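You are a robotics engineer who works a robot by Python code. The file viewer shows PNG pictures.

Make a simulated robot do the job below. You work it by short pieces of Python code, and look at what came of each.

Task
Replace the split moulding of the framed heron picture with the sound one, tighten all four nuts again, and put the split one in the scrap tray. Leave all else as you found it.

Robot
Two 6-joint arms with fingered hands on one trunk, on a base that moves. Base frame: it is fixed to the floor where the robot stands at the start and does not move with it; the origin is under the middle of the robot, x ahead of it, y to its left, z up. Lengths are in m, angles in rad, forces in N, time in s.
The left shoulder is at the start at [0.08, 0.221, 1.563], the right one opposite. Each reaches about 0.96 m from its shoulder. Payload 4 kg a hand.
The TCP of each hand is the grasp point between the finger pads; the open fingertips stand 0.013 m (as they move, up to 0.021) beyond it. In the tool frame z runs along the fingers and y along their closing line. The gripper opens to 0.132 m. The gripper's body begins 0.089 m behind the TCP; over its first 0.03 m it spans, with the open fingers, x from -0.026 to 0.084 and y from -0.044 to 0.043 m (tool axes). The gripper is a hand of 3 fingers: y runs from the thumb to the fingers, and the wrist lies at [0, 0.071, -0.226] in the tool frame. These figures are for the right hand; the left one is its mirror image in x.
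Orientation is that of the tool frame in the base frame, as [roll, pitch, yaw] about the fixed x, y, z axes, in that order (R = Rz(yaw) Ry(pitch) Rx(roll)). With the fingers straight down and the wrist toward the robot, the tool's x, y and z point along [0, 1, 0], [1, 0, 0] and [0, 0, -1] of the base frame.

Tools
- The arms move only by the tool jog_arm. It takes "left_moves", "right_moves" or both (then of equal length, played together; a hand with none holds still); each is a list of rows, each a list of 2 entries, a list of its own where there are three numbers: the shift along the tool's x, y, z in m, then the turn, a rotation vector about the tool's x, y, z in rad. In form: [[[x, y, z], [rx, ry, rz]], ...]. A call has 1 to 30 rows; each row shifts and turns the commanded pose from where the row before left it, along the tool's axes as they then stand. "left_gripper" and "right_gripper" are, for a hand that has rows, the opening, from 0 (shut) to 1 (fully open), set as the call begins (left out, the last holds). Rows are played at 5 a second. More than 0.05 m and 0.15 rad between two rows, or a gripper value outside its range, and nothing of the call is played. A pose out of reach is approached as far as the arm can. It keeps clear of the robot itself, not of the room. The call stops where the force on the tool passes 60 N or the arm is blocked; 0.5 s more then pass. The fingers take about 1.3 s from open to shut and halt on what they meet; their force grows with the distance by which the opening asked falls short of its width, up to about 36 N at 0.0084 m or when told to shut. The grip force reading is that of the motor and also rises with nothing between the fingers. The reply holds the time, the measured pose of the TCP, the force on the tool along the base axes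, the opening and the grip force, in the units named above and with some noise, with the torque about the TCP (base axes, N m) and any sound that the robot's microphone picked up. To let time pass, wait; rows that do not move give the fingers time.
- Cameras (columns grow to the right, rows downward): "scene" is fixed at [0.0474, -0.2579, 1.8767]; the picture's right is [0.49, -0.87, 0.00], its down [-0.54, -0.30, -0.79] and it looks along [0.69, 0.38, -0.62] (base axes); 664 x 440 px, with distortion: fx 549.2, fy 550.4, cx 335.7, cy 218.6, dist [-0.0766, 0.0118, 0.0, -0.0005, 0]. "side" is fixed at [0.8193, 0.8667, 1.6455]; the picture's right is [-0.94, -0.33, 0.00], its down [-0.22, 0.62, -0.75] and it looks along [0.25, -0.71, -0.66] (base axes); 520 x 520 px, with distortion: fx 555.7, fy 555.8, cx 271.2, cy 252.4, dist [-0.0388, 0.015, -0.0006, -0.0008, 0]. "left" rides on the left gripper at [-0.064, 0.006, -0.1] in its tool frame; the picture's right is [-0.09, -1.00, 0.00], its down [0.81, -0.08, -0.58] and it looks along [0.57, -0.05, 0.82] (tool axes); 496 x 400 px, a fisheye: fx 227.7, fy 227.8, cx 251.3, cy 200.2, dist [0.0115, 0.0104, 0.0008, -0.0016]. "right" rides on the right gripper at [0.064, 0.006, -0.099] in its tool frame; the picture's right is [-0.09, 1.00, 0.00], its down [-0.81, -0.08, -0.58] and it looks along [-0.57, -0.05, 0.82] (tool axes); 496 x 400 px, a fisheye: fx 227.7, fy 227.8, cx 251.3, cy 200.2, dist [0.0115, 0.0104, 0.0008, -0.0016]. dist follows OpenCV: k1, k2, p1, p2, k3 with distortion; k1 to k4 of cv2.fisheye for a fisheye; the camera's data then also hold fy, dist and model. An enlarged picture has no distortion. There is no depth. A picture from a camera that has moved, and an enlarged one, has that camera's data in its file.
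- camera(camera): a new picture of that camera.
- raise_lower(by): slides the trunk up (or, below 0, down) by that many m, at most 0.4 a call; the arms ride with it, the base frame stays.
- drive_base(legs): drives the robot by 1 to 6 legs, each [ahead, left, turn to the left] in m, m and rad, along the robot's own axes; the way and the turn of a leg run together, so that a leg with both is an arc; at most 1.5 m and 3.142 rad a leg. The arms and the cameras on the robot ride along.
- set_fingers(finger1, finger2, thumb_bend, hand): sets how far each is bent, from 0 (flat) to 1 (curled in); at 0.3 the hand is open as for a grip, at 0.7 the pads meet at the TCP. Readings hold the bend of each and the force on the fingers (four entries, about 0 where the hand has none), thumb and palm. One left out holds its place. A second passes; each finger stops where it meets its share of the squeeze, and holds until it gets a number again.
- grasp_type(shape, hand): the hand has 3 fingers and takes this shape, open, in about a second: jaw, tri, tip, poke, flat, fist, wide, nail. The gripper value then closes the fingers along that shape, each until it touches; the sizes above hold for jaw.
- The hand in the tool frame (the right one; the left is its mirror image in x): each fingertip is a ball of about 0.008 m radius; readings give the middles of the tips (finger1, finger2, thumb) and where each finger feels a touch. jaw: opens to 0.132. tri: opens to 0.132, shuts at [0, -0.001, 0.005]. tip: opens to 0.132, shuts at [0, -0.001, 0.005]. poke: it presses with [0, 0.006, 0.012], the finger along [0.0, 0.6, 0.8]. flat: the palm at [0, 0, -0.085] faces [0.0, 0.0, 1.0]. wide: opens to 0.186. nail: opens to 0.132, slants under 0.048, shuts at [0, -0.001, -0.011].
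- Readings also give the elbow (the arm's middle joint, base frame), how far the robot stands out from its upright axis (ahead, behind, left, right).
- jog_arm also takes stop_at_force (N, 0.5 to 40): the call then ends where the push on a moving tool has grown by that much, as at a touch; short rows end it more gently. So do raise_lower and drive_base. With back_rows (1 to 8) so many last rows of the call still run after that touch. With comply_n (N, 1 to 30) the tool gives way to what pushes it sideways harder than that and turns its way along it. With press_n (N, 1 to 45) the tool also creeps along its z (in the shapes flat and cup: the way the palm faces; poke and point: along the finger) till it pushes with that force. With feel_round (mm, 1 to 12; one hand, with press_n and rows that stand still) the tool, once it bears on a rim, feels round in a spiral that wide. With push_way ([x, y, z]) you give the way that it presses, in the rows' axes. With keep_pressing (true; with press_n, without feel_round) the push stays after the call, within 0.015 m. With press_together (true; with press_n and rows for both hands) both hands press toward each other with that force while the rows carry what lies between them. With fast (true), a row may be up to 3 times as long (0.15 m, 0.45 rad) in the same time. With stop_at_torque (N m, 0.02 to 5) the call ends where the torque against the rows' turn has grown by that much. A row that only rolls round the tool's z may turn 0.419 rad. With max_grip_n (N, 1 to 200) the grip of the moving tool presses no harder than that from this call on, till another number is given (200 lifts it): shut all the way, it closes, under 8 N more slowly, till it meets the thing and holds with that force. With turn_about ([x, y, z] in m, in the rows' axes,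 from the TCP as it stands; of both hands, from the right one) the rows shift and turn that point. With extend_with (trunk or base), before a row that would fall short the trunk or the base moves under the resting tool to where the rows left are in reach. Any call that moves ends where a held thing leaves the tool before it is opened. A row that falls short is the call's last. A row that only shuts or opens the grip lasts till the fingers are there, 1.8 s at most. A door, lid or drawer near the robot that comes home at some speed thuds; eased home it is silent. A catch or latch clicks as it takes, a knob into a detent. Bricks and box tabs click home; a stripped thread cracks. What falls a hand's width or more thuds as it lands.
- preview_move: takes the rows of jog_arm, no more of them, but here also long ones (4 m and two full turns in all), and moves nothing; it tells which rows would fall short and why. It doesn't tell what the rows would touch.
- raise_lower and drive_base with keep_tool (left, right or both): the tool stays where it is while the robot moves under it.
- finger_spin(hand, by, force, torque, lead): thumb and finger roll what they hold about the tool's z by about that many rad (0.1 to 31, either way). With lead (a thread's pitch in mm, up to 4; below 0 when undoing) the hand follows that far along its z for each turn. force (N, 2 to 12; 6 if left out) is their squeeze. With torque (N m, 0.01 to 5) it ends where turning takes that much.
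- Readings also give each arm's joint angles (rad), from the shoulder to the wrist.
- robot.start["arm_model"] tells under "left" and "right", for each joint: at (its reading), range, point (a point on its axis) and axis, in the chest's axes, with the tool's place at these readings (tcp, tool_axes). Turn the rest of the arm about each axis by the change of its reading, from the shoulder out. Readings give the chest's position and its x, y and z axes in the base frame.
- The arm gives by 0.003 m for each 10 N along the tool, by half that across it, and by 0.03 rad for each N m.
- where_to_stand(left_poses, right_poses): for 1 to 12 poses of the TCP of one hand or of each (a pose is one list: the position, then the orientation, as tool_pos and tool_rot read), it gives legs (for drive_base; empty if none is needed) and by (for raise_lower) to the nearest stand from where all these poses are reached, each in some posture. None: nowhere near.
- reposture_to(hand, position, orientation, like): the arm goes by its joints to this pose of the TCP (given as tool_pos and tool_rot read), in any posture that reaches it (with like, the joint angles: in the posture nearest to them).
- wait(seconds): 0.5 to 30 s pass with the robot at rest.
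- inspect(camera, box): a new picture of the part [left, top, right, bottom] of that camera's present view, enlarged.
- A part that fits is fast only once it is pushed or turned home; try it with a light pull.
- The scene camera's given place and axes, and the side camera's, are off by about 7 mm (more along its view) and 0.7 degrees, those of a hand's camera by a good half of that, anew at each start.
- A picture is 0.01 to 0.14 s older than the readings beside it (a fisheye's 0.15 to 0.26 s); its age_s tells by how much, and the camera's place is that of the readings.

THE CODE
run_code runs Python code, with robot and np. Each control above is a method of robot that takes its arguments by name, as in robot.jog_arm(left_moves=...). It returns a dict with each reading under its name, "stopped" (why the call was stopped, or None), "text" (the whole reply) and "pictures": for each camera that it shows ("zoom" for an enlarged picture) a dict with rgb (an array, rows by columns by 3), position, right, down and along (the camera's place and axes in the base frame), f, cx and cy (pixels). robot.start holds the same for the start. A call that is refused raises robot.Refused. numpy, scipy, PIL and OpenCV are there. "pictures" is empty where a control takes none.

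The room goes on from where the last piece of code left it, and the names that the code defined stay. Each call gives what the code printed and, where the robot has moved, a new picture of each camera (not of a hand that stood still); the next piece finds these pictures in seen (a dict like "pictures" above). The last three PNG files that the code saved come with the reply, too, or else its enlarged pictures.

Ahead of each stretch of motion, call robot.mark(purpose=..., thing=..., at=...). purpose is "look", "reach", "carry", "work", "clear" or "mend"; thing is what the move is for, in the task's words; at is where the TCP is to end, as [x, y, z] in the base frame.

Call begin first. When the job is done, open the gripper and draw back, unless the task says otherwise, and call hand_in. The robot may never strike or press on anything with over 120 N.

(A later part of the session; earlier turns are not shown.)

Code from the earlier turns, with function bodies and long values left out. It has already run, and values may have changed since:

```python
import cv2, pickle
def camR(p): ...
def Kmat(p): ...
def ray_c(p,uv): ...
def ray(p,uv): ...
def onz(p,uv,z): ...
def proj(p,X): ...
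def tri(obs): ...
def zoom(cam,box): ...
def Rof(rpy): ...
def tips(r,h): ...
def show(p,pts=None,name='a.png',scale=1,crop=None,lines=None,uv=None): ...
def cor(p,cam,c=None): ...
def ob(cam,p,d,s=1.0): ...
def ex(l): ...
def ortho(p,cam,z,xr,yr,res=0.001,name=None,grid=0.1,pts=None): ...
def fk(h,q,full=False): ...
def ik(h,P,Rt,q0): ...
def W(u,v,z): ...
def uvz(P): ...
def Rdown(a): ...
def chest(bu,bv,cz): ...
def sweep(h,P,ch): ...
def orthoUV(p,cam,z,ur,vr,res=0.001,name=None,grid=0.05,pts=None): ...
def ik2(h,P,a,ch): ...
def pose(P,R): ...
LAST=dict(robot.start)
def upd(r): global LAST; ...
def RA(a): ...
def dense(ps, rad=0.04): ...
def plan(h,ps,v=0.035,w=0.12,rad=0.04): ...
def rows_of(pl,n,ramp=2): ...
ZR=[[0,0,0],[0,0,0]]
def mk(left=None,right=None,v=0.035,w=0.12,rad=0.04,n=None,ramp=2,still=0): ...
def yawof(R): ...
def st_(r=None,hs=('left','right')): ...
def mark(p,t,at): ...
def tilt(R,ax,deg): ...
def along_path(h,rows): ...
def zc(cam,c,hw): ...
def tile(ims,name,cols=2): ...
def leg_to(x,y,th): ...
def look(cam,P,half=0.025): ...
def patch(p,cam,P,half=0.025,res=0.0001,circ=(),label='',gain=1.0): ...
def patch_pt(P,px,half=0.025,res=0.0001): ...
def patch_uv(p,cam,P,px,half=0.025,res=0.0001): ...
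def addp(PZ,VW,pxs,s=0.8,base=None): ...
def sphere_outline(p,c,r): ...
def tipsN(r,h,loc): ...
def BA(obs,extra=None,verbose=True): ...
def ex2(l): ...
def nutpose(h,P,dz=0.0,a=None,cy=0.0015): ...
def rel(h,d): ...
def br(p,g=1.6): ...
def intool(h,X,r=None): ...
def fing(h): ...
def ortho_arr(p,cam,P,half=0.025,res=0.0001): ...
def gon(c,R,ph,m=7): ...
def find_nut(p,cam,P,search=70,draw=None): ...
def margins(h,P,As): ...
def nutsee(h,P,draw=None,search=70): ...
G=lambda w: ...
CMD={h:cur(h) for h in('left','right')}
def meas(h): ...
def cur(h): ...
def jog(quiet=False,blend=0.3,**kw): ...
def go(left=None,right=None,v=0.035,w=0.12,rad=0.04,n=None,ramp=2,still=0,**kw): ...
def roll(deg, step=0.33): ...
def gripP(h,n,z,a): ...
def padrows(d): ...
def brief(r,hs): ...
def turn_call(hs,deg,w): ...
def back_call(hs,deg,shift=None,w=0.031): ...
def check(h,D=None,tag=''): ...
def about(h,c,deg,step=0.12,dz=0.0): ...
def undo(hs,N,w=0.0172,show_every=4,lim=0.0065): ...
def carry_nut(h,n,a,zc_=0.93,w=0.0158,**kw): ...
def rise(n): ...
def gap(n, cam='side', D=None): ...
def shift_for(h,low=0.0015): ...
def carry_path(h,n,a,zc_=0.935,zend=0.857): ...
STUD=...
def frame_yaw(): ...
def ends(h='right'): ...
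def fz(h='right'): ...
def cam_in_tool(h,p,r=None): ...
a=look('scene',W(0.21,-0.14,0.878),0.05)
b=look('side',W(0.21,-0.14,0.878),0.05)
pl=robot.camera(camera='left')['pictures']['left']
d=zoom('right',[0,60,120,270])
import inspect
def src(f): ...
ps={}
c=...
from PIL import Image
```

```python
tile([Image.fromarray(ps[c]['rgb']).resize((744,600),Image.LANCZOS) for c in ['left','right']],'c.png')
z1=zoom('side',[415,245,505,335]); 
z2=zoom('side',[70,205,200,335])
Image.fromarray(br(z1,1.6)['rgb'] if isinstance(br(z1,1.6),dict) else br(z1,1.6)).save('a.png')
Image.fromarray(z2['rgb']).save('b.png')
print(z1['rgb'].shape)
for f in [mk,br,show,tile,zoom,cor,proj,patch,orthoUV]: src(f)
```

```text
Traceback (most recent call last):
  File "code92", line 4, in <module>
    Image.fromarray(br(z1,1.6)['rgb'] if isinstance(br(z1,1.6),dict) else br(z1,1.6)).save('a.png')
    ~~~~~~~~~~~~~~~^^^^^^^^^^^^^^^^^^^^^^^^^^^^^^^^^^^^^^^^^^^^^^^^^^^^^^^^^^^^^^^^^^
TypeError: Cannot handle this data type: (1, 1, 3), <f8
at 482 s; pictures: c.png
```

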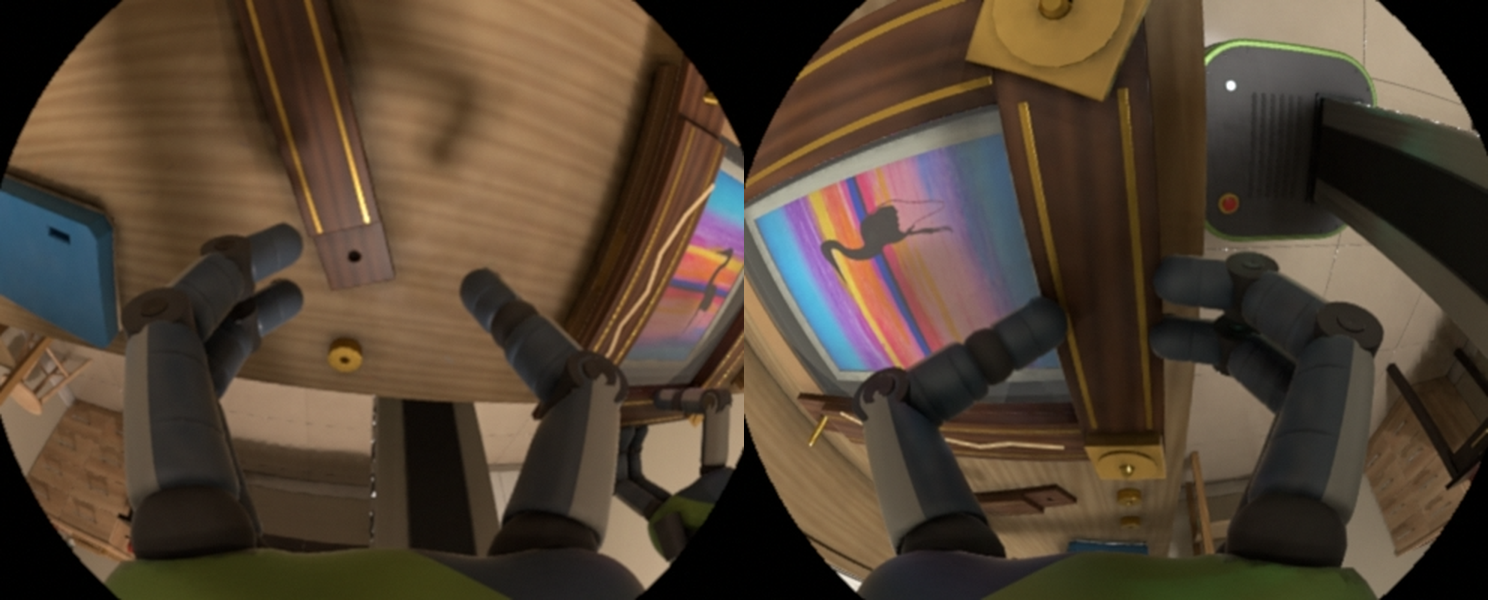

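```python
def sv(p,name,g=1.0):
    Image.fromarray(np.clip(p['rgb'].astype(float)*g,0,255).astype(np.uint8)).save(name)
sv(z1,'a.png',1.7); sv(z2,'b.png')
print(z1['rgb'].shape)
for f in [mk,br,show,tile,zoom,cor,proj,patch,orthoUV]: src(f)
```

```text
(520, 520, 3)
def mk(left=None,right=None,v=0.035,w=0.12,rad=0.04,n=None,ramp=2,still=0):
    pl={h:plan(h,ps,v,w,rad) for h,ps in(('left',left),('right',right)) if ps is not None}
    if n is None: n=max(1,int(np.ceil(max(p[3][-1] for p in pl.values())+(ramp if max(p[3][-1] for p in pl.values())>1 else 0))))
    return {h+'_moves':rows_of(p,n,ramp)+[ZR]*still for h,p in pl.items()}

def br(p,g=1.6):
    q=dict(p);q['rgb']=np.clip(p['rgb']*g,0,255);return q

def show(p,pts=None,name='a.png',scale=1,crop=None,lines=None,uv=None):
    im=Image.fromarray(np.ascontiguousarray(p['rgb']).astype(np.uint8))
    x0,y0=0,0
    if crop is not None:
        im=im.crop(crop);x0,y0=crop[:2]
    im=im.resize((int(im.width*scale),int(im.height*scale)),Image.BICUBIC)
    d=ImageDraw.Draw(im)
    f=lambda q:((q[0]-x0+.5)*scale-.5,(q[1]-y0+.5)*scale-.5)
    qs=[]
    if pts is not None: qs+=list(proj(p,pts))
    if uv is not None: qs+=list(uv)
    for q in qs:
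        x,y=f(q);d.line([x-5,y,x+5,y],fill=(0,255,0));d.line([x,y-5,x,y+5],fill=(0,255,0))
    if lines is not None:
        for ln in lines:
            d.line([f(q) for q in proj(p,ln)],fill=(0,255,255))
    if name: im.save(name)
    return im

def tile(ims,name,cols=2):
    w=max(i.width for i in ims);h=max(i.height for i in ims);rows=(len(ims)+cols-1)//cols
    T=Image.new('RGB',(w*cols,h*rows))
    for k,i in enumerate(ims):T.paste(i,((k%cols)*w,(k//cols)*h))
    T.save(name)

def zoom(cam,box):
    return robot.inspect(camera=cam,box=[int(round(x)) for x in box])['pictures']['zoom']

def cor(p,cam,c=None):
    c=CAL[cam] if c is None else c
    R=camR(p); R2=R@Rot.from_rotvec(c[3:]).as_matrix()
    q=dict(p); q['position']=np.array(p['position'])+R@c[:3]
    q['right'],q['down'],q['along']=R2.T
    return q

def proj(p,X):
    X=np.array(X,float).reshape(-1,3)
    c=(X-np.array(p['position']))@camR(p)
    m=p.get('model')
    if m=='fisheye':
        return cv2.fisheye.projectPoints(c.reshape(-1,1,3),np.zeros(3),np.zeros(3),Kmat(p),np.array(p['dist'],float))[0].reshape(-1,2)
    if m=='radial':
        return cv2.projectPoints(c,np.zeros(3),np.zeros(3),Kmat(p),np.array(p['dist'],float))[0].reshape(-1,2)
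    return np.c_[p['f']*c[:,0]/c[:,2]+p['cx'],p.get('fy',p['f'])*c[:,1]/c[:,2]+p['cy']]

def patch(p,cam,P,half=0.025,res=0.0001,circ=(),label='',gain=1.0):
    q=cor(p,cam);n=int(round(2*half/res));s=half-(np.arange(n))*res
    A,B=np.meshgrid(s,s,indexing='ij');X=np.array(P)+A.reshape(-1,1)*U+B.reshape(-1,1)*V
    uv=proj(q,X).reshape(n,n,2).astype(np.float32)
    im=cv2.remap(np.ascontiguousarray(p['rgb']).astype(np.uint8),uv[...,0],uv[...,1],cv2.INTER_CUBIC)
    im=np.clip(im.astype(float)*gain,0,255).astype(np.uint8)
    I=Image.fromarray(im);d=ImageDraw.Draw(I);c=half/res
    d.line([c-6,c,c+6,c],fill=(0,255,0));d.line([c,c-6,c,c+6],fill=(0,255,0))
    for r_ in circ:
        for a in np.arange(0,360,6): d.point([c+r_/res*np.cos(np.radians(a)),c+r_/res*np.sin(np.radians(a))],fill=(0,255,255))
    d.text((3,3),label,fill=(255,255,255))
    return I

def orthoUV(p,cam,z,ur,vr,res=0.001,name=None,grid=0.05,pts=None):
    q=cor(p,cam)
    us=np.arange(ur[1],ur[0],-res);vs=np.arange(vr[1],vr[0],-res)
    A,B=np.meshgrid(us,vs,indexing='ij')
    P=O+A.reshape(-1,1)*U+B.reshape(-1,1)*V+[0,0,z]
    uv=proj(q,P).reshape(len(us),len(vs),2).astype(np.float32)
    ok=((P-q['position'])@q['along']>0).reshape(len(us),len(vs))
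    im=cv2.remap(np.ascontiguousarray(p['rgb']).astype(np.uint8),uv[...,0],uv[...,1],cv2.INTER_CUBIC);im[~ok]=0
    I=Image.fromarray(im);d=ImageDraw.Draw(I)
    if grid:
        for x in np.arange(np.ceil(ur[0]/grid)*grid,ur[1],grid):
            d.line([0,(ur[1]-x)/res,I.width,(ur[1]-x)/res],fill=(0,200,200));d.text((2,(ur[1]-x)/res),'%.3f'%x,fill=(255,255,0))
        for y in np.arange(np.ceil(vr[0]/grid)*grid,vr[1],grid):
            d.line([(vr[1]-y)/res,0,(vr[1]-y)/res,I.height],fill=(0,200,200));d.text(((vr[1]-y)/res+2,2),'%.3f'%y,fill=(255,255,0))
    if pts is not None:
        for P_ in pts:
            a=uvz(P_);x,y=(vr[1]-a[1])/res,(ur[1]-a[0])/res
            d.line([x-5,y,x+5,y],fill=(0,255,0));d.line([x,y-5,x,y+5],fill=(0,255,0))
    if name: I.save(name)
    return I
at 482 s; pictures: a.png, b.png
```

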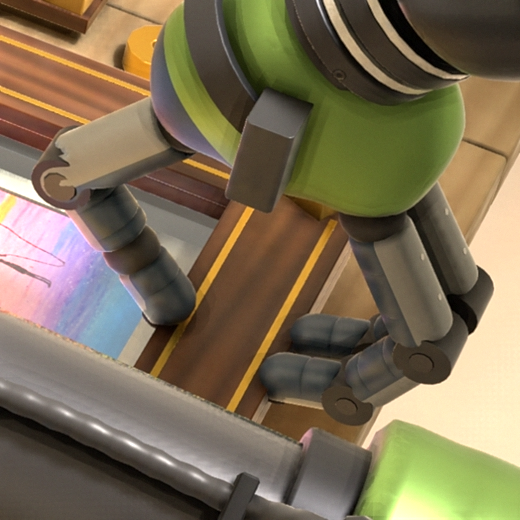

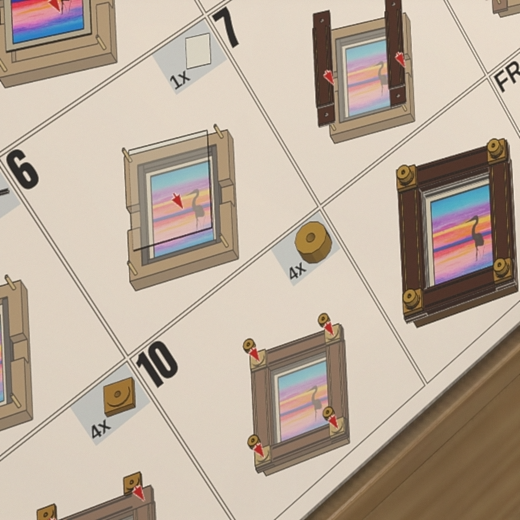

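```python
print({k:uvz(v) for k,v in STUD.items()})
ims=[]
for cam,n in [('scene','NR'),('right','NR'),('right','NL'),('left','NL')]:
    P=STUD[n]*[1,1,0]+[0,0,0.9]
    p=look(cam,P,0.04);q=cor(p,cam)
    ims.append(show(br(q,1.7),[STUD[n]*[1,1,0]+[0,0,z] for z in (0.878,0.902,0.9137)],None))
tile(ims,'a.png')
fz('right').save('b.png')
```

```text
{'NL': array([-0.0096,  0.0019,  0.9137]), 'FL': array([0.2197, 0.0048, 0.9137]), 'FR': array([ 0.222 , -0.1747,  0.9137]), 'NR': array([-0.0072, -0.1773,  0.9137])}
at 482 s; pictures: a.png, b.png
```

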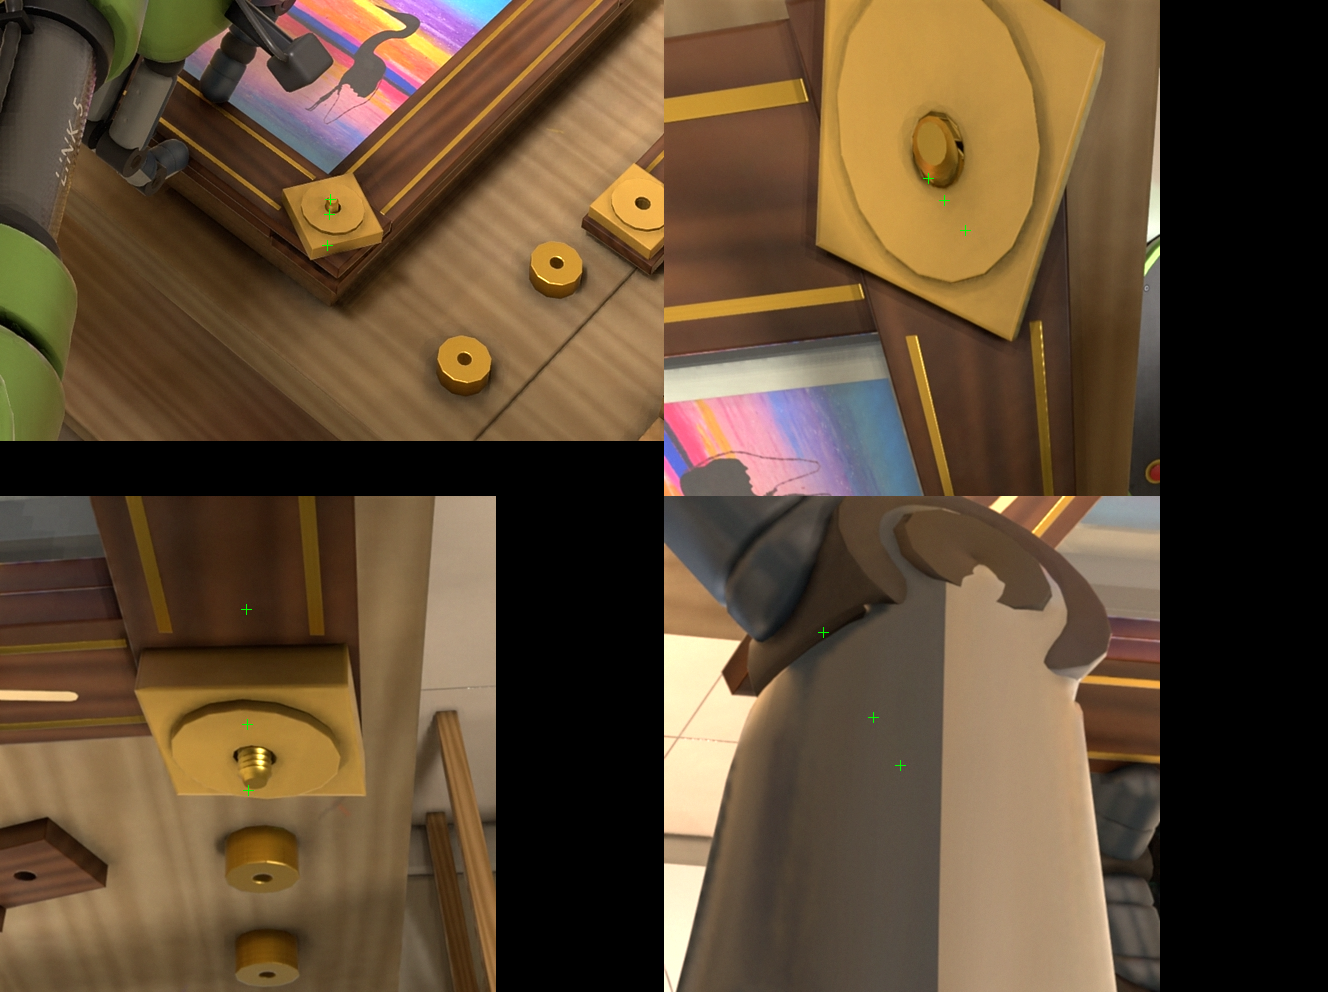

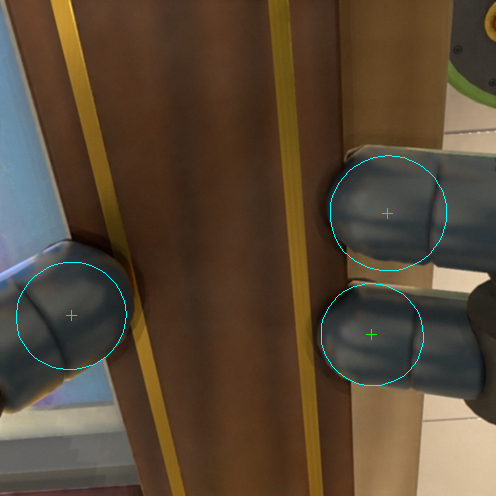

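```python
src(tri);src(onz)
pa=cor(zoom('scene',[350,340,400,385]),'scene')
pb=cor(zoom('right',[170,40,290,160]),'right')
show(br(pa,1.8),None,'a.png',scale=2);show(br(pb,1.8),None,'b.png',scale=2)
print(pa['rgb'].shape,pb['rgb'].shape)
```

```text
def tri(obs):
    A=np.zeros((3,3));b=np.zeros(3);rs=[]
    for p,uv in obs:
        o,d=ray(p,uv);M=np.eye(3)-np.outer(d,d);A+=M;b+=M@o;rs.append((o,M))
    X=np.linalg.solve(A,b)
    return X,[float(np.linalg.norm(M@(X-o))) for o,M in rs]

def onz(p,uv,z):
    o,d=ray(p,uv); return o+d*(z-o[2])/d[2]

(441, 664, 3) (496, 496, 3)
at 482 s; pictures: a.png, b.png
```

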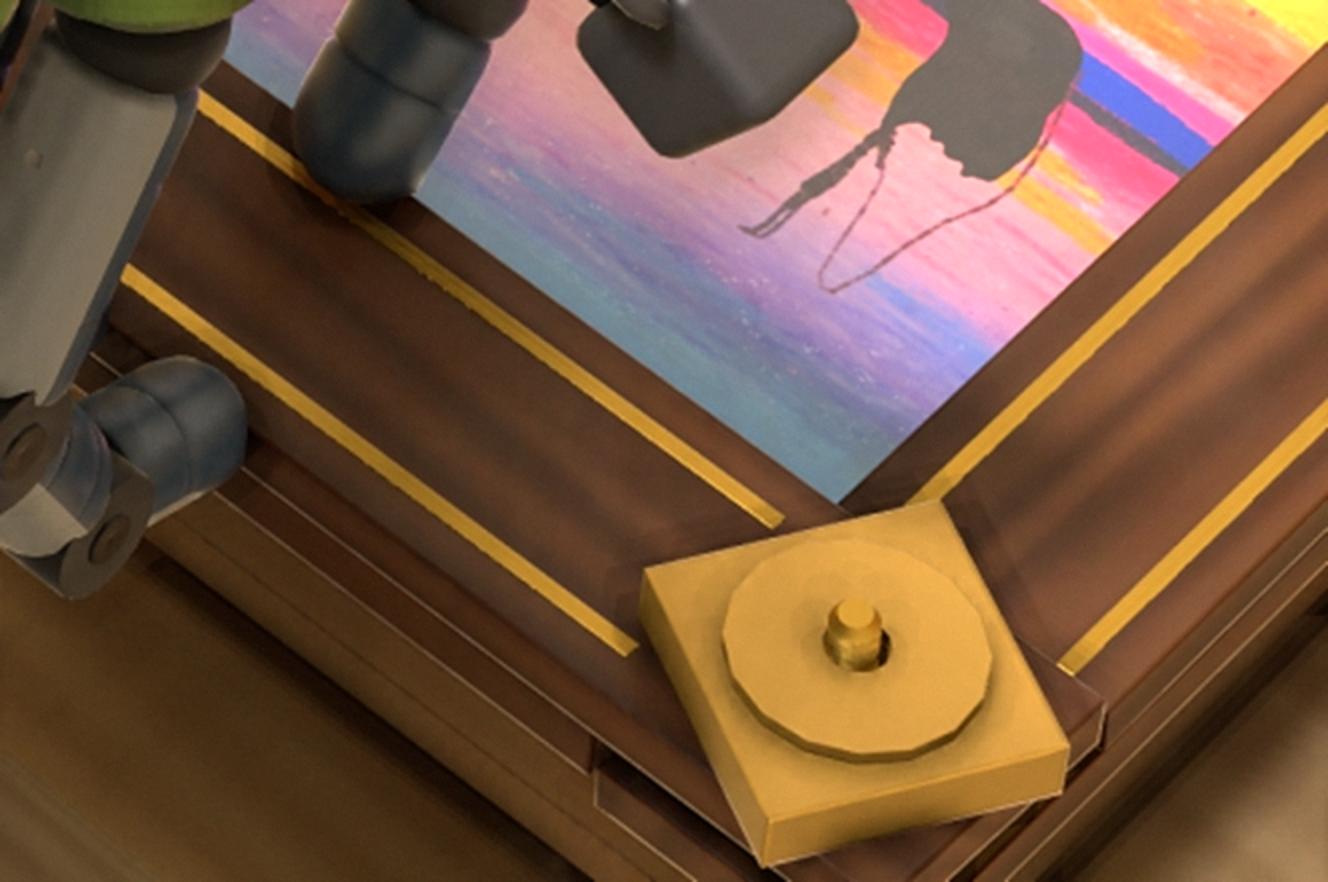

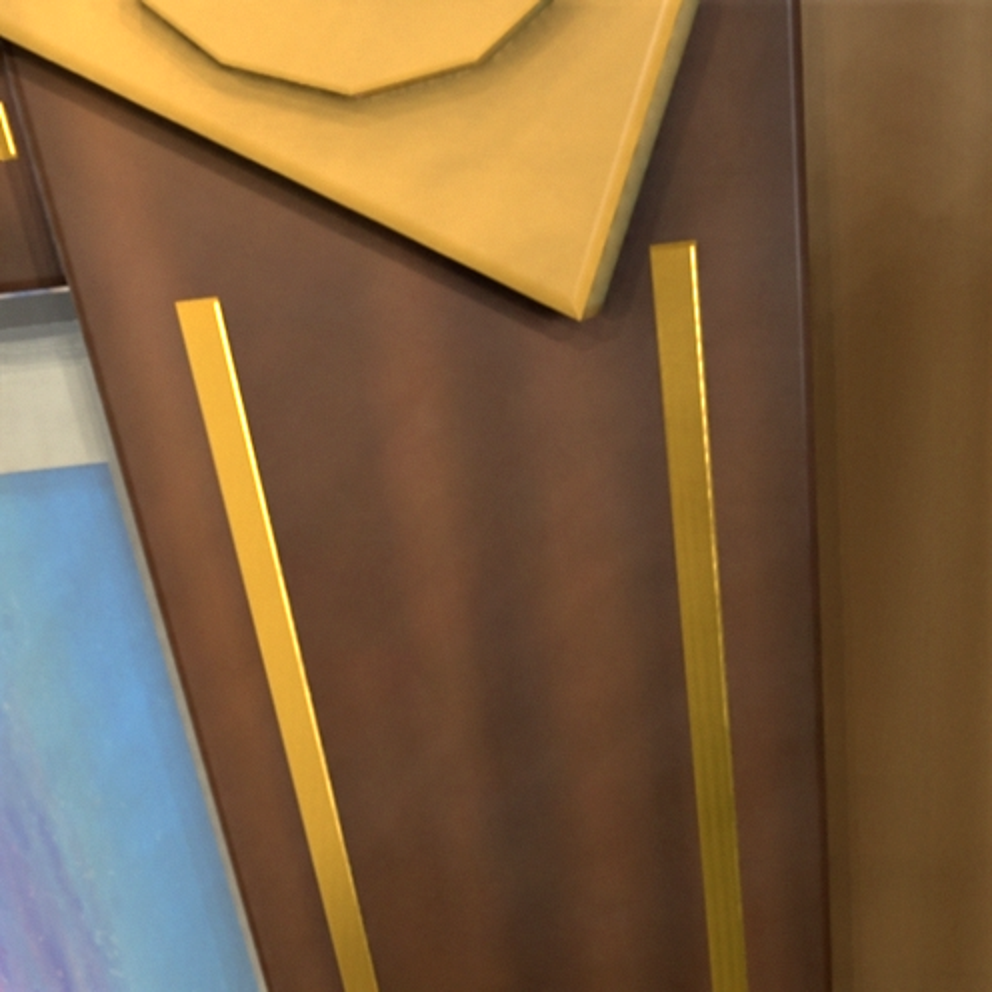

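```python
for a,b in [((778,522),(197,299)),((632,650),(673,243)),((645,570),(580,318))]:
    X,e=tri([(pa,np.array(a)/2),(pb,np.array(b)/2)]);print(uvz(X),np.round(np.array(e)*1e3,1),np.round(intool('right',X)*1e3,1))
for z in (0.8935,0.897,0.9):
    print(z,uvz(onz(pb,np.array([77,310])/2,z)),uvz(onz(pb,np.array([803,240])/2,z)))
print([uvz(t) for t in tips(LAST,'right')])
```

```text
[ 0.0028 -0.1593  0.9038] [0.2 0.2] [ 71.2 -13.1 -15.3]
[-0.0215 -0.1593  0.9041] [0.5 0.5] [ 70.8  11.3 -15.7]
[-0.0169 -0.1568  0.9118] [0.5 0.5] [ 68.4   6.7 -23.3]
0.8935 [ 0.0127 -0.1593  0.8935] [-0.0284 -0.1592  0.8935]
0.897 [ 0.0115 -0.1593  0.897 ] [-0.0281 -0.1592  0.897 ]
0.9 [ 0.0105 -0.1593  0.9   ] [-0.0279 -0.1592  0.9   ]
[array([-0.0349, -0.1005,  0.8996]), array([-0.0331, -0.0773,  0.8986]), array([ 0.0122, -0.0877,  0.9017])]
at 482 s; pictures: none, as the robot has not moved
```

```python
pc=cor(zoom('side',[435,265,500,330]),'side')
show(br(pc,1.8),None,'a.png',scale=2)
print(uvz(pc['position']),uvz(pa['position']),uvz(pb['position']))
def goldprof(p,v,z,ur=(-0.035,0.015)):
    us=np.arange(ur[0],ur[1],0.0001)
    X=np.array([W(u,v,z) for u in us]);uv=proj(p,X).astype(np.float32)
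    im=cv2.remap(np.ascontiguousarray(p['rgb']).astype(np.float32),uv[:,0][None],uv[:,1][None],cv2.INTER_LINEAR)[0]
    g=im[:,1]-im[:,2];g=np.clip(g-np.median(g)-0.3*(g.max()-np.median(g)),0,None)
    out=[]
    for m in (us<np.mean(ur),us>=np.mean(ur)):
        out.append((g[m]*us[m]).sum()/max(g[m].sum(),1e-6))
    return np.array(out)
for z in (0.896,0.9,0.904):
    print(z,'scene',[np.round(goldprof(pa,v,z,(-0.028,0.01))*1e3,1) for v in (-0.15,-0.13)],'side',[np.round(goldprof(pc,v,z,(-0.028,0.01))*1e3,1) for v in (-0.13,-0.11)],'hand',[np.round(goldprof(pb,v,z,(-0.028,0.01))*1e3,1) for v in (-0.15,-0.13)])
```

```text
[-0.1342  0.6798  1.6453] [-0.5896 -0.6092  1.8829] [-0.0205 -0.1594  0.9895]
0.896 scene [array([-17.2,   1.3]), array([-17.6,   6.9])] side [array([-19.7,   5.8]), array([-20. ,   5.5])] hand [array([-21.4,   5. ]), array([-21.5,   4.8])]
0.9 scene [array([-19.7,   4.7]), array([-19.9,   4.5])] side [array([-20.3,   5.1]), array([-20.6,   4.9])] hand [array([-21.4,   3.9]), array([-21.5,   3.7])]
0.904 scene [array([-22. ,   2.3]), array([-22.2,   2.1])] side [array([-20.8,   4.4]), array([-21.1,   4.2])] hand [array([-21.3,   2.8]), array([-21.5,   2.6])]
at 482 s; pictures: a.png
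```

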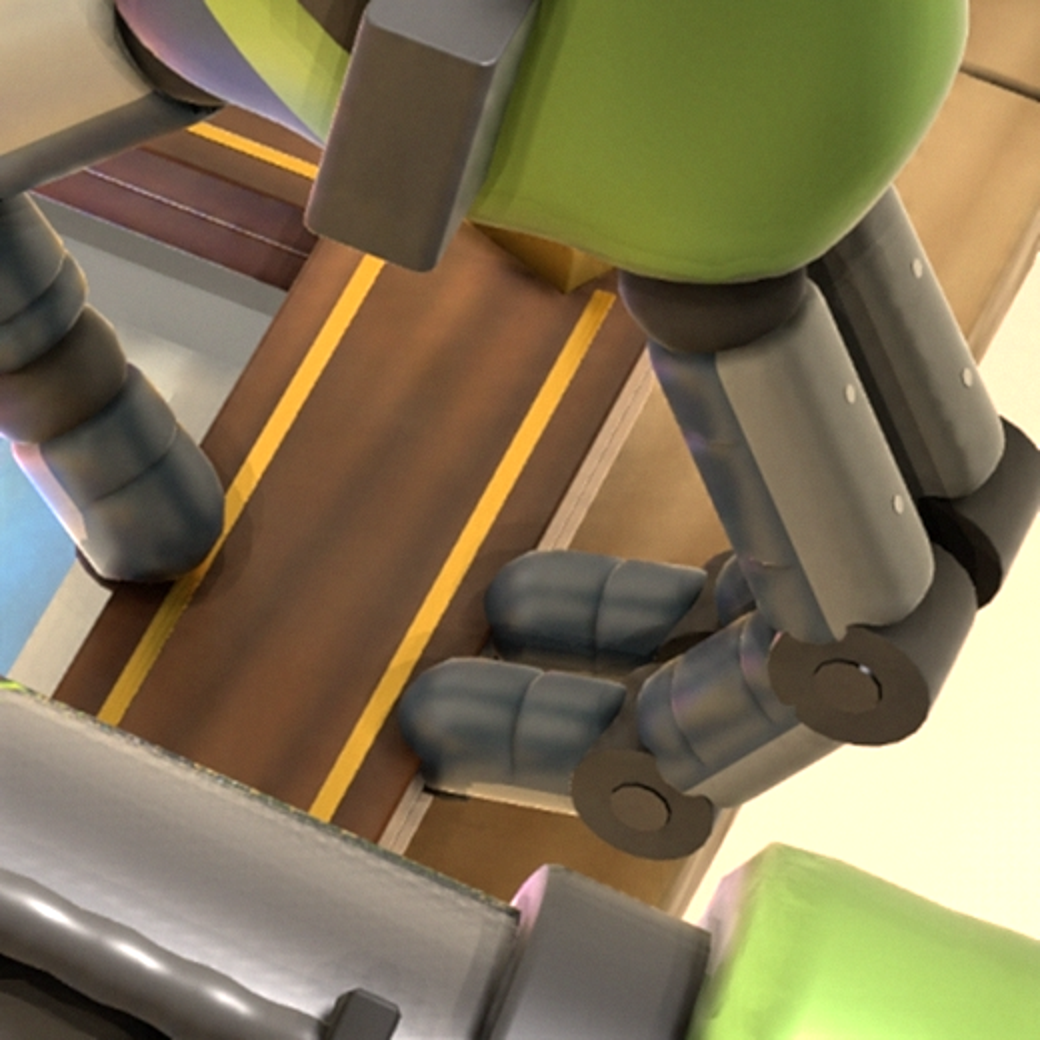

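```python
def hp():
    return [zoom('right',[225,275,295,335]),zoom('right',[175,0,285,70])]
h0=hp();fing('right')
r=upd(robot.wait(seconds=4));st_(r,['right']);fing('right')
h1=hp()
def shiftim(a,b,box):
    A=cv2.cvtColor(a['rgb'].astype(np.uint8),cv2.COLOR_RGB2GRAY).astype(np.float32)[box[1]:box[3],box[0]:box[2]]
    B=cv2.cvtColor(b['rgb'].astype(np.uint8),cv2.COLOR_RGB2GRAY).astype(np.float32)[box[1]:box[3],box[0]:box[2]]
    return cv2.phaseCorrelate(A,B,cv2.createHanningWindow(A.shape[::-1],cv2.CV_32F))
print(h0[0]['rgb'].shape,shiftim(h0[0],h1[0],(120,60,400,330)),shiftim(h0[1],h1[1],(150,60,450,330)))
tile([show(br(x,1.6),None,None) for x in h0+h1],'a.png')
```

```text
right {'mean force': [0.14, -0.1, -0.44], 'bend': [0.66, 0.68, 0.48], 'finger forces': [6.3, 8.2, 0.1, 0.0, 11.3, 0.1], 'fingertips': [[0.0119, 0.0239, -0.0111], [-0.0113, 0.0217, -0.0101], [-0.0003, -0.0234, -0.0132]], 'touch': [[0.0087, 0.0191, -0.0034], [-0.0107, 0.0181, -0.0068], [-0.0001, -0.0222, -0.0038]]}
t 485.9 stopped None
  right uvz [-0.0112 -0.0883  0.8885] a 180.79 tilt [0.0016 0.003 ] F [0.2, -0.4, -0.5] T [0.02, 0.01, 0.01] w 0.0294 g 15.7
right {'mean force': [-0.13, 0.0, -0.6], 'bend': [0.66, 0.68, 0.48], 'finger forces': [6.5, 8.3, 0.0, 0.0, 11.7, 0.0], 'fingertips': [[0.0119, 0.0239, -0.0111], [-0.0121, 0.0212, -0.0122], [-0.0003, -0.0234, -0.0132]], 'touch': [[0.0079, 0.0182, -0.0023], [-0.0122, 0.0166, -0.0068], [-0.0004, -0.0216, -0.0036]]}
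(496, 496, 3) ((-3.0734655702856912, -0.7383945517965458), 0.6542469903765392) ((-3.553350151305608, 0.07187467002634662), 0.5575212206428434)
at 486 s; pictures: scene, side, a.png
```

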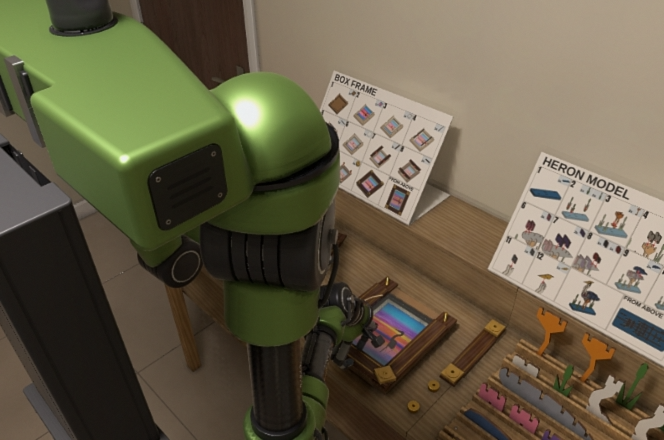

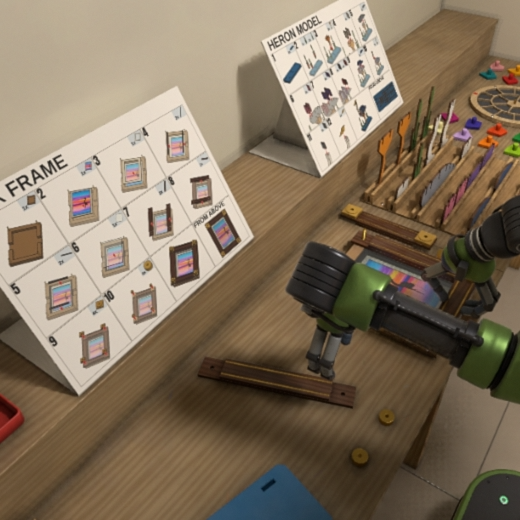

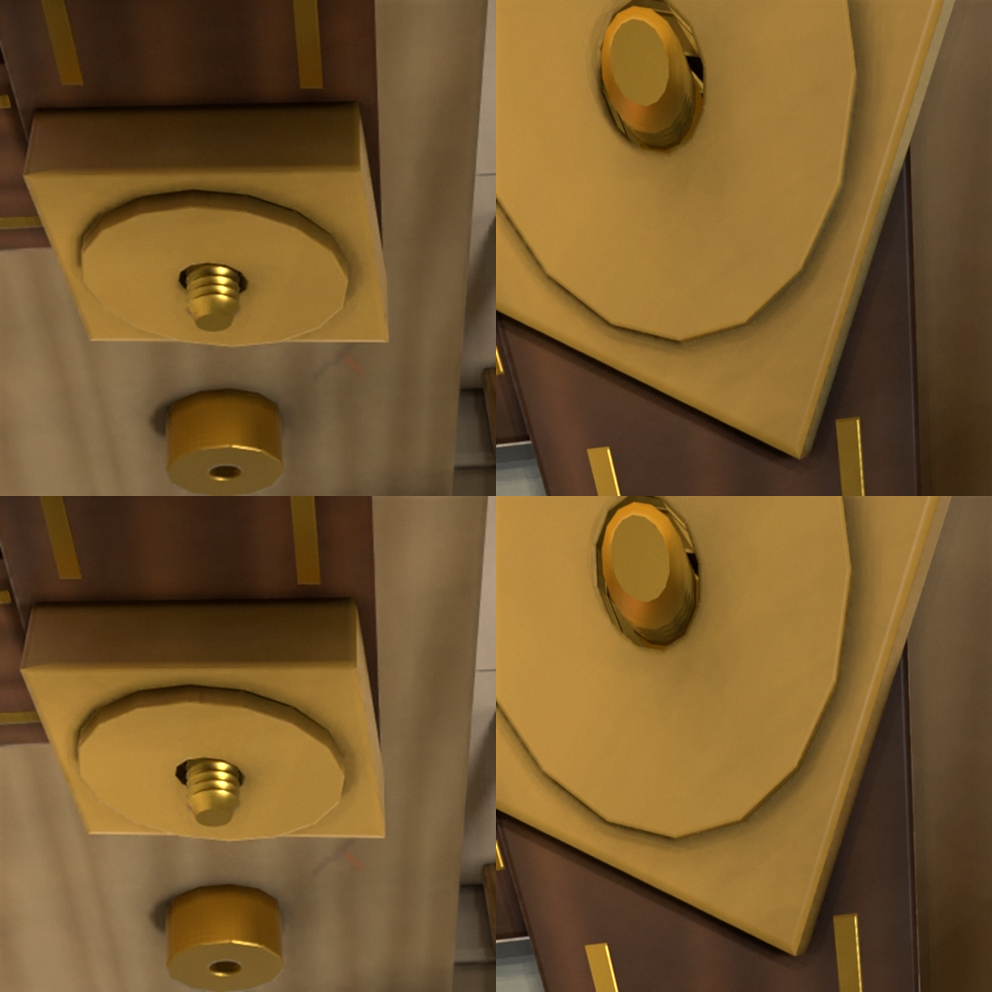

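```python
CMD['right']=(W(-0.0111,-0.0883,0.8885),RA(180.8))
mark('mend','near short moulding',W(-0.0084,-0.0877,0.876))
r=jog(blend=0,right_moves=[[[0,0,0.0025],[0,0,0]]]*2,stop_at_force=4)
P,R=cur('right');d=R.T@(W(-0.0084,-0.0877,0.8805)-P)
rows=[ZR,ZR,[list(d),[0,0,0]]]+[[[0,0,0.001],[0,0,0]]]*8
r=jog(blend=0,right_moves=rows,right_gripper=G(0.0475),stop_at_force=2.0)
fing('right');print([uvz(t) for t in tips(LAST,'right')])
fz('right').save('b.png')
sv(zoom('side',[435,265,500,330]),'a.png',1.8)
```

```text
track err mm [ 2.3 -0.7  2.5] rot [ 0.002 -0.001  0.   ]
t 486.7 stopped None
  right uvz [-0.0088 -0.089   0.886 ] a 180.79 tilt [0.0016 0.001 ] F [-2.0, 0.6, -0.5] T [-0.04, -0.04, -0.02] w 0.0294 g 14.4
   track err mm [-1.3 -2.5 13.1] rot [ 0.002 -0.001  0.   ]
t 488.1 stopped stopped in row 1 (right hand): the force on the tool changed by as much as was asked; the commanded pose now lies on the row's line, as far along as the tool got
  right uvz [-0.0097 -0.0902  0.8856] a 180.79 tilt [0.0016 0.001 ] F [0.1, -0.8, -0.2] T [-0.01, -0.04, 0.01] w 0.0476 g 0.0
right {'bend': [0.59, 0.57, 0.48], 'finger forces': [0.0, 0.0, 0.1, 0.0, 0.0, 0.1], 'fingertips': [[0.0127, 0.0312, -0.0105], [-0.0121, 0.0353, -0.0097], [-0.0001, -0.033, -0.0114]]}
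[array([-0.0408, -0.1033,  0.896 ]), array([-0.0452, -0.0786,  0.8953]), array([ 0.0232, -0.0896,  0.8971])]
at 488 s; pictures: scene, right, side, b.png, a.png
```

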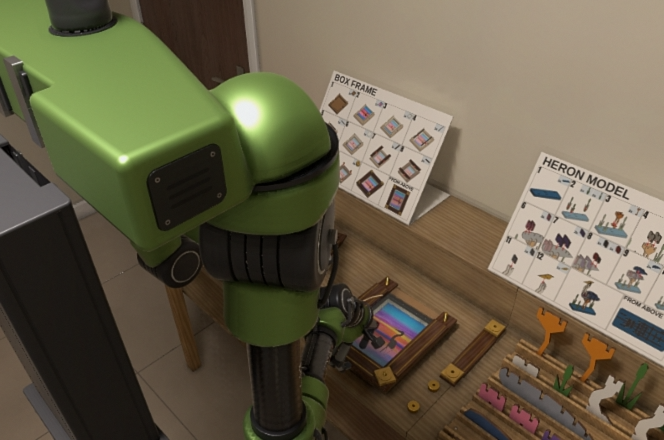

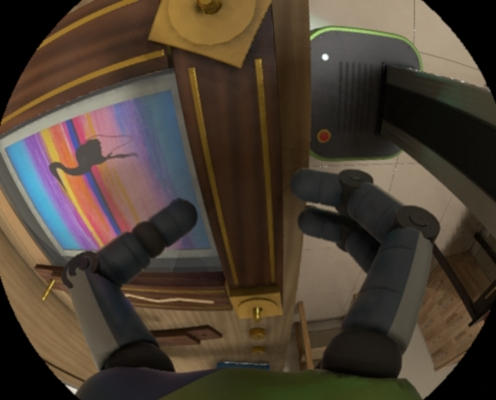

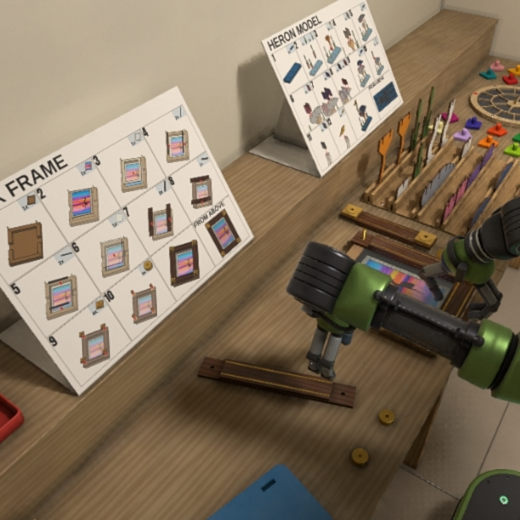

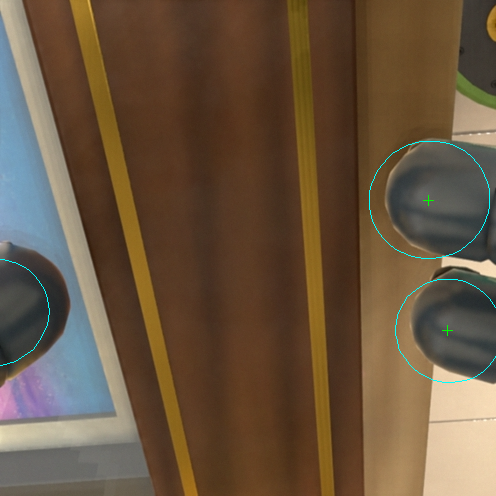

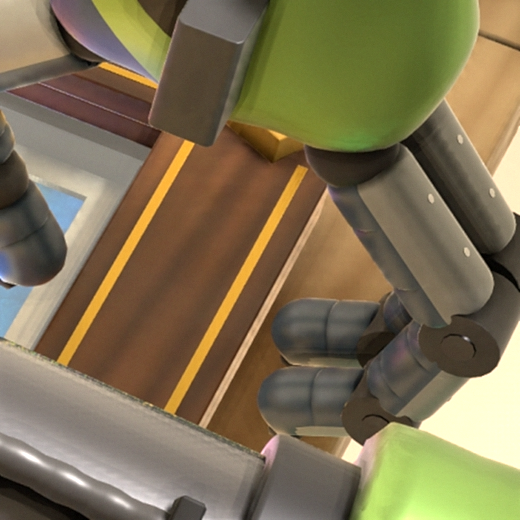

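```python
P,R=cur('right');d=R.T@(W(-0.0084,-0.0877,0.8805)-P)
rows=[[list(d),[0,0,0]]]+[[[0,0,0.001],[0,0,0]]]*9
r=jog(blend=0,right_moves=rows,stop_at_force=2.0)
fing('right');print([uvz(t) for t in tips(LAST,'right')])
fz('right').save('b.png')
sv(zoom('side',[435,265,500,330]),'a.png',1.8)
```

```text
track err mm [0.5 0.9 5.1] rot [0.002 0.    0.   ]
t 490.1 stopped stopped in row 7 (right hand): the force on the tool changed by as much as was asked; the commanded pose now lies on the row's line, as far along as the tool got
  right uvz [-0.0079 -0.0868  0.8766] a 180.79 tilt [0.0036 0.001 ] F [0.0, 0.3, 2.1] T [-0.04, -0.1, -0.01] w 0.0472 g 0.0
right {'bend': [0.59, 0.59, 0.48], 'finger forces': [0.1, 0.1, 0.1, 0.1, 2.1, 0.0], 'fingertips': [[0.0127, 0.0312, -0.0105], [-0.0122, 0.0318, -0.0109], [-0.0001, -0.033, -0.0114]], 'touch': [None, None, [0.0013, -0.0331, -0.0012]]}
[array([-0.0389, -0.0999,  0.887 ]), array([-0.0399, -0.075 ,  0.8874]), array([ 0.0251, -0.0862,  0.8881])]
at 490 s; pictures: scene, right, side, b.png, a.png
```

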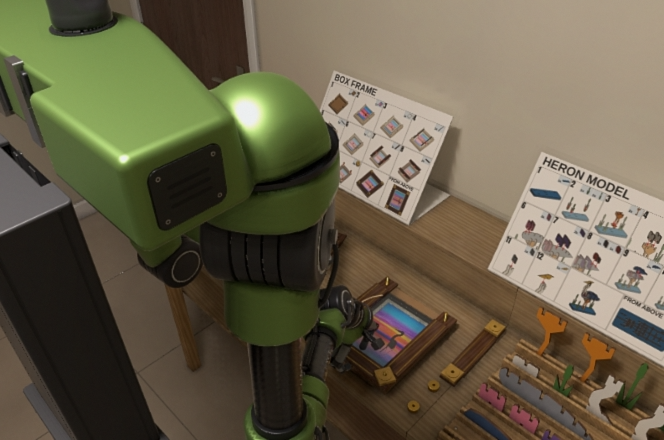

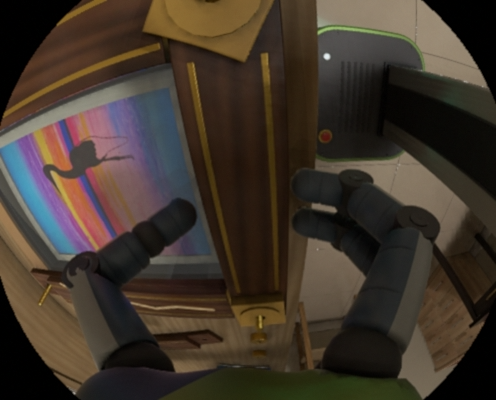

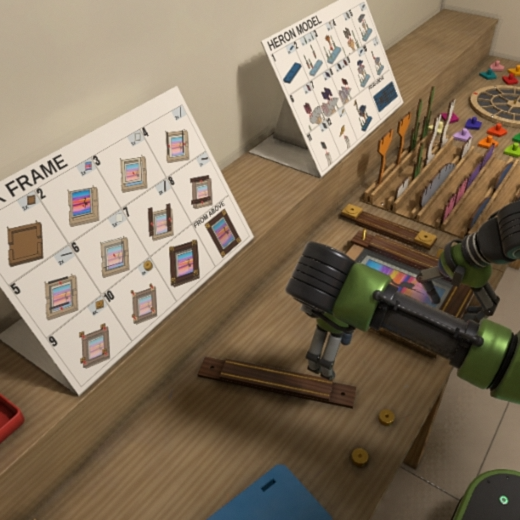

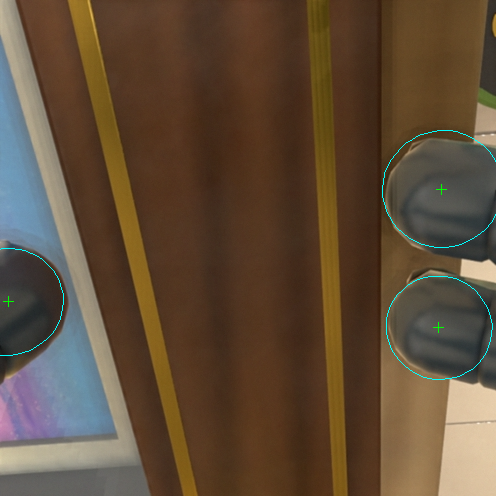

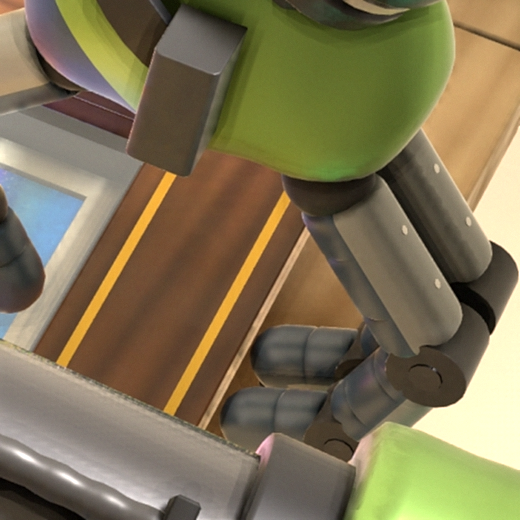

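```python
q=cor(zoom('right',[180,140,320,260]),'right')
for uv in [(100,300),(381,260)]:
    X=onz(q,uv,0.8935);print(uvz(X),np.round(intool('right',X)*1e3,1))
for v in (-0.1,-0.08): print(np.round(goldprof(q,v,0.8935,(-0.028,0.01))*1e3,1))
pa=cor(zoom('scene',[350,340,400,385]),'scene');pc=cor(zoom('side',[435,265,500,330]),'side')
print('scene',[np.round(goldprof(pa,v,0.8935,(-0.028,0.01))*1e3,1) for v in (-0.15,-0.13)],'side',[np.round(goldprof(pc,v,0.8935,(-0.028,0.01))*1e3,1) for v in (-0.09,-0.08)])
print(uvz(q['position']))
```

```text
[ 0.0096 -0.0896  0.8935] [  3.1 -17.5 -16.8]
[-0.0298 -0.0934  0.8935] [  6.3  22.  -17. ]
[-22.7   3.3]
[-23.   3.]
scene [array([-20.9,   5. ]), array([-21.2,   4.8])] side [array([-22.2,   3.7]), array([-22.4,   3.6])]
[-0.017  -0.1558  0.9775]
at 490 s; pictures: 766_zoom.png, 767_zoom.png, 768_zoom.png
```

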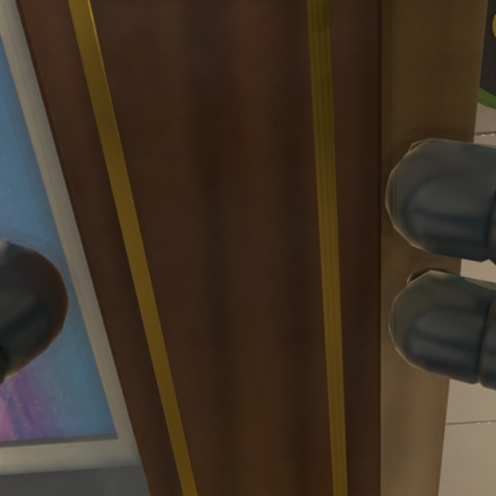

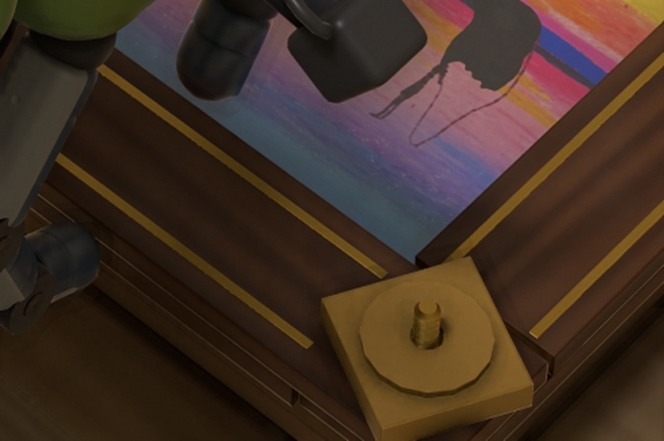

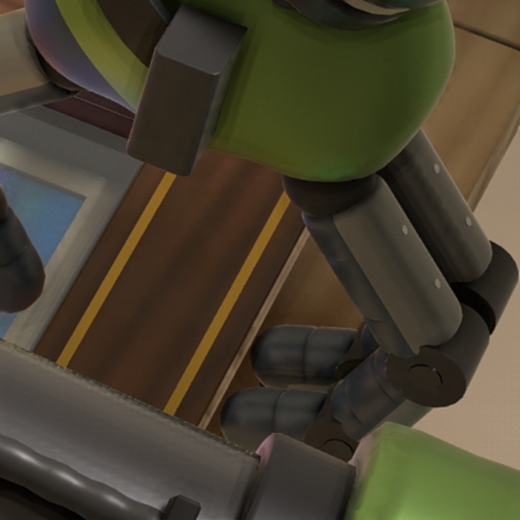

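```python
mark('mend','near short moulding',W(-0.0104,-0.0868,0.8846))
r=jog(blend=0,right_moves=[[[0,0.0025,0],[0,0,0]]])
r=jog(blend=0,right_moves=[[[0,0,0.0007],[0,0,0]],ZR,ZR,ZR,ZR],right_gripper=0.0,max_grip_n=12)
fing('right');print([uvz(t) for t in tips(LAST,'right')])
g0=ends();f0=fz('right')
tile([show(br(x,1.6),None,None) for x in g0]+[f0,show(br(zoom('side',[435,265,500,330]),1.8),None,None)],'a.png')
```

```text
track err mm [1.1 0.2 0.5] rot [0. 0. 0.]
t 490.6 stopped None
  right uvz [-0.0093 -0.0866  0.8771] a 180.79 tilt [0.0036 0.001 ] F [0.2, -0.3, 2.4] T [0.0, -0.04, 0.02] w 0.048 g 0.1
   track err mm [ 0.9  0.6 -0.2] rot [-0.002 -0.    -0.   ]
t 492.2 stopped None
  right uvz [-0.0095 -0.0862  0.8757] a 180.79 tilt [0.0016 0.001 ] F [1.1, 0.7, 2.4] T [0.0, -0.03, 0.0] w 0.0362 g 11.2
right {'mean force': [0.47, 0.34, 2.25], 'bend': [0.64, 0.64, 0.48], 'finger forces': [5.5, 4.8, 0.0, 0.1, 11.7, 0.0], 'fingertips': [[0.0127, 0.0247, -0.0105], [-0.0121, 0.0263, -0.0109], [-0.0001, -0.0273, -0.0135]], 'touch': [[0.0112, 0.0208, -0.0113], [-0.0124, 0.0205, -0.011], [0.0002, -0.0214, -0.0121]]}
[array([-0.034 , -0.0992,  0.8861]), array([-0.036 , -0.0744,  0.8866]), array([ 0.0178, -0.0857,  0.8892])]
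at 492 s; pictures: scene, right, side, a.png
```

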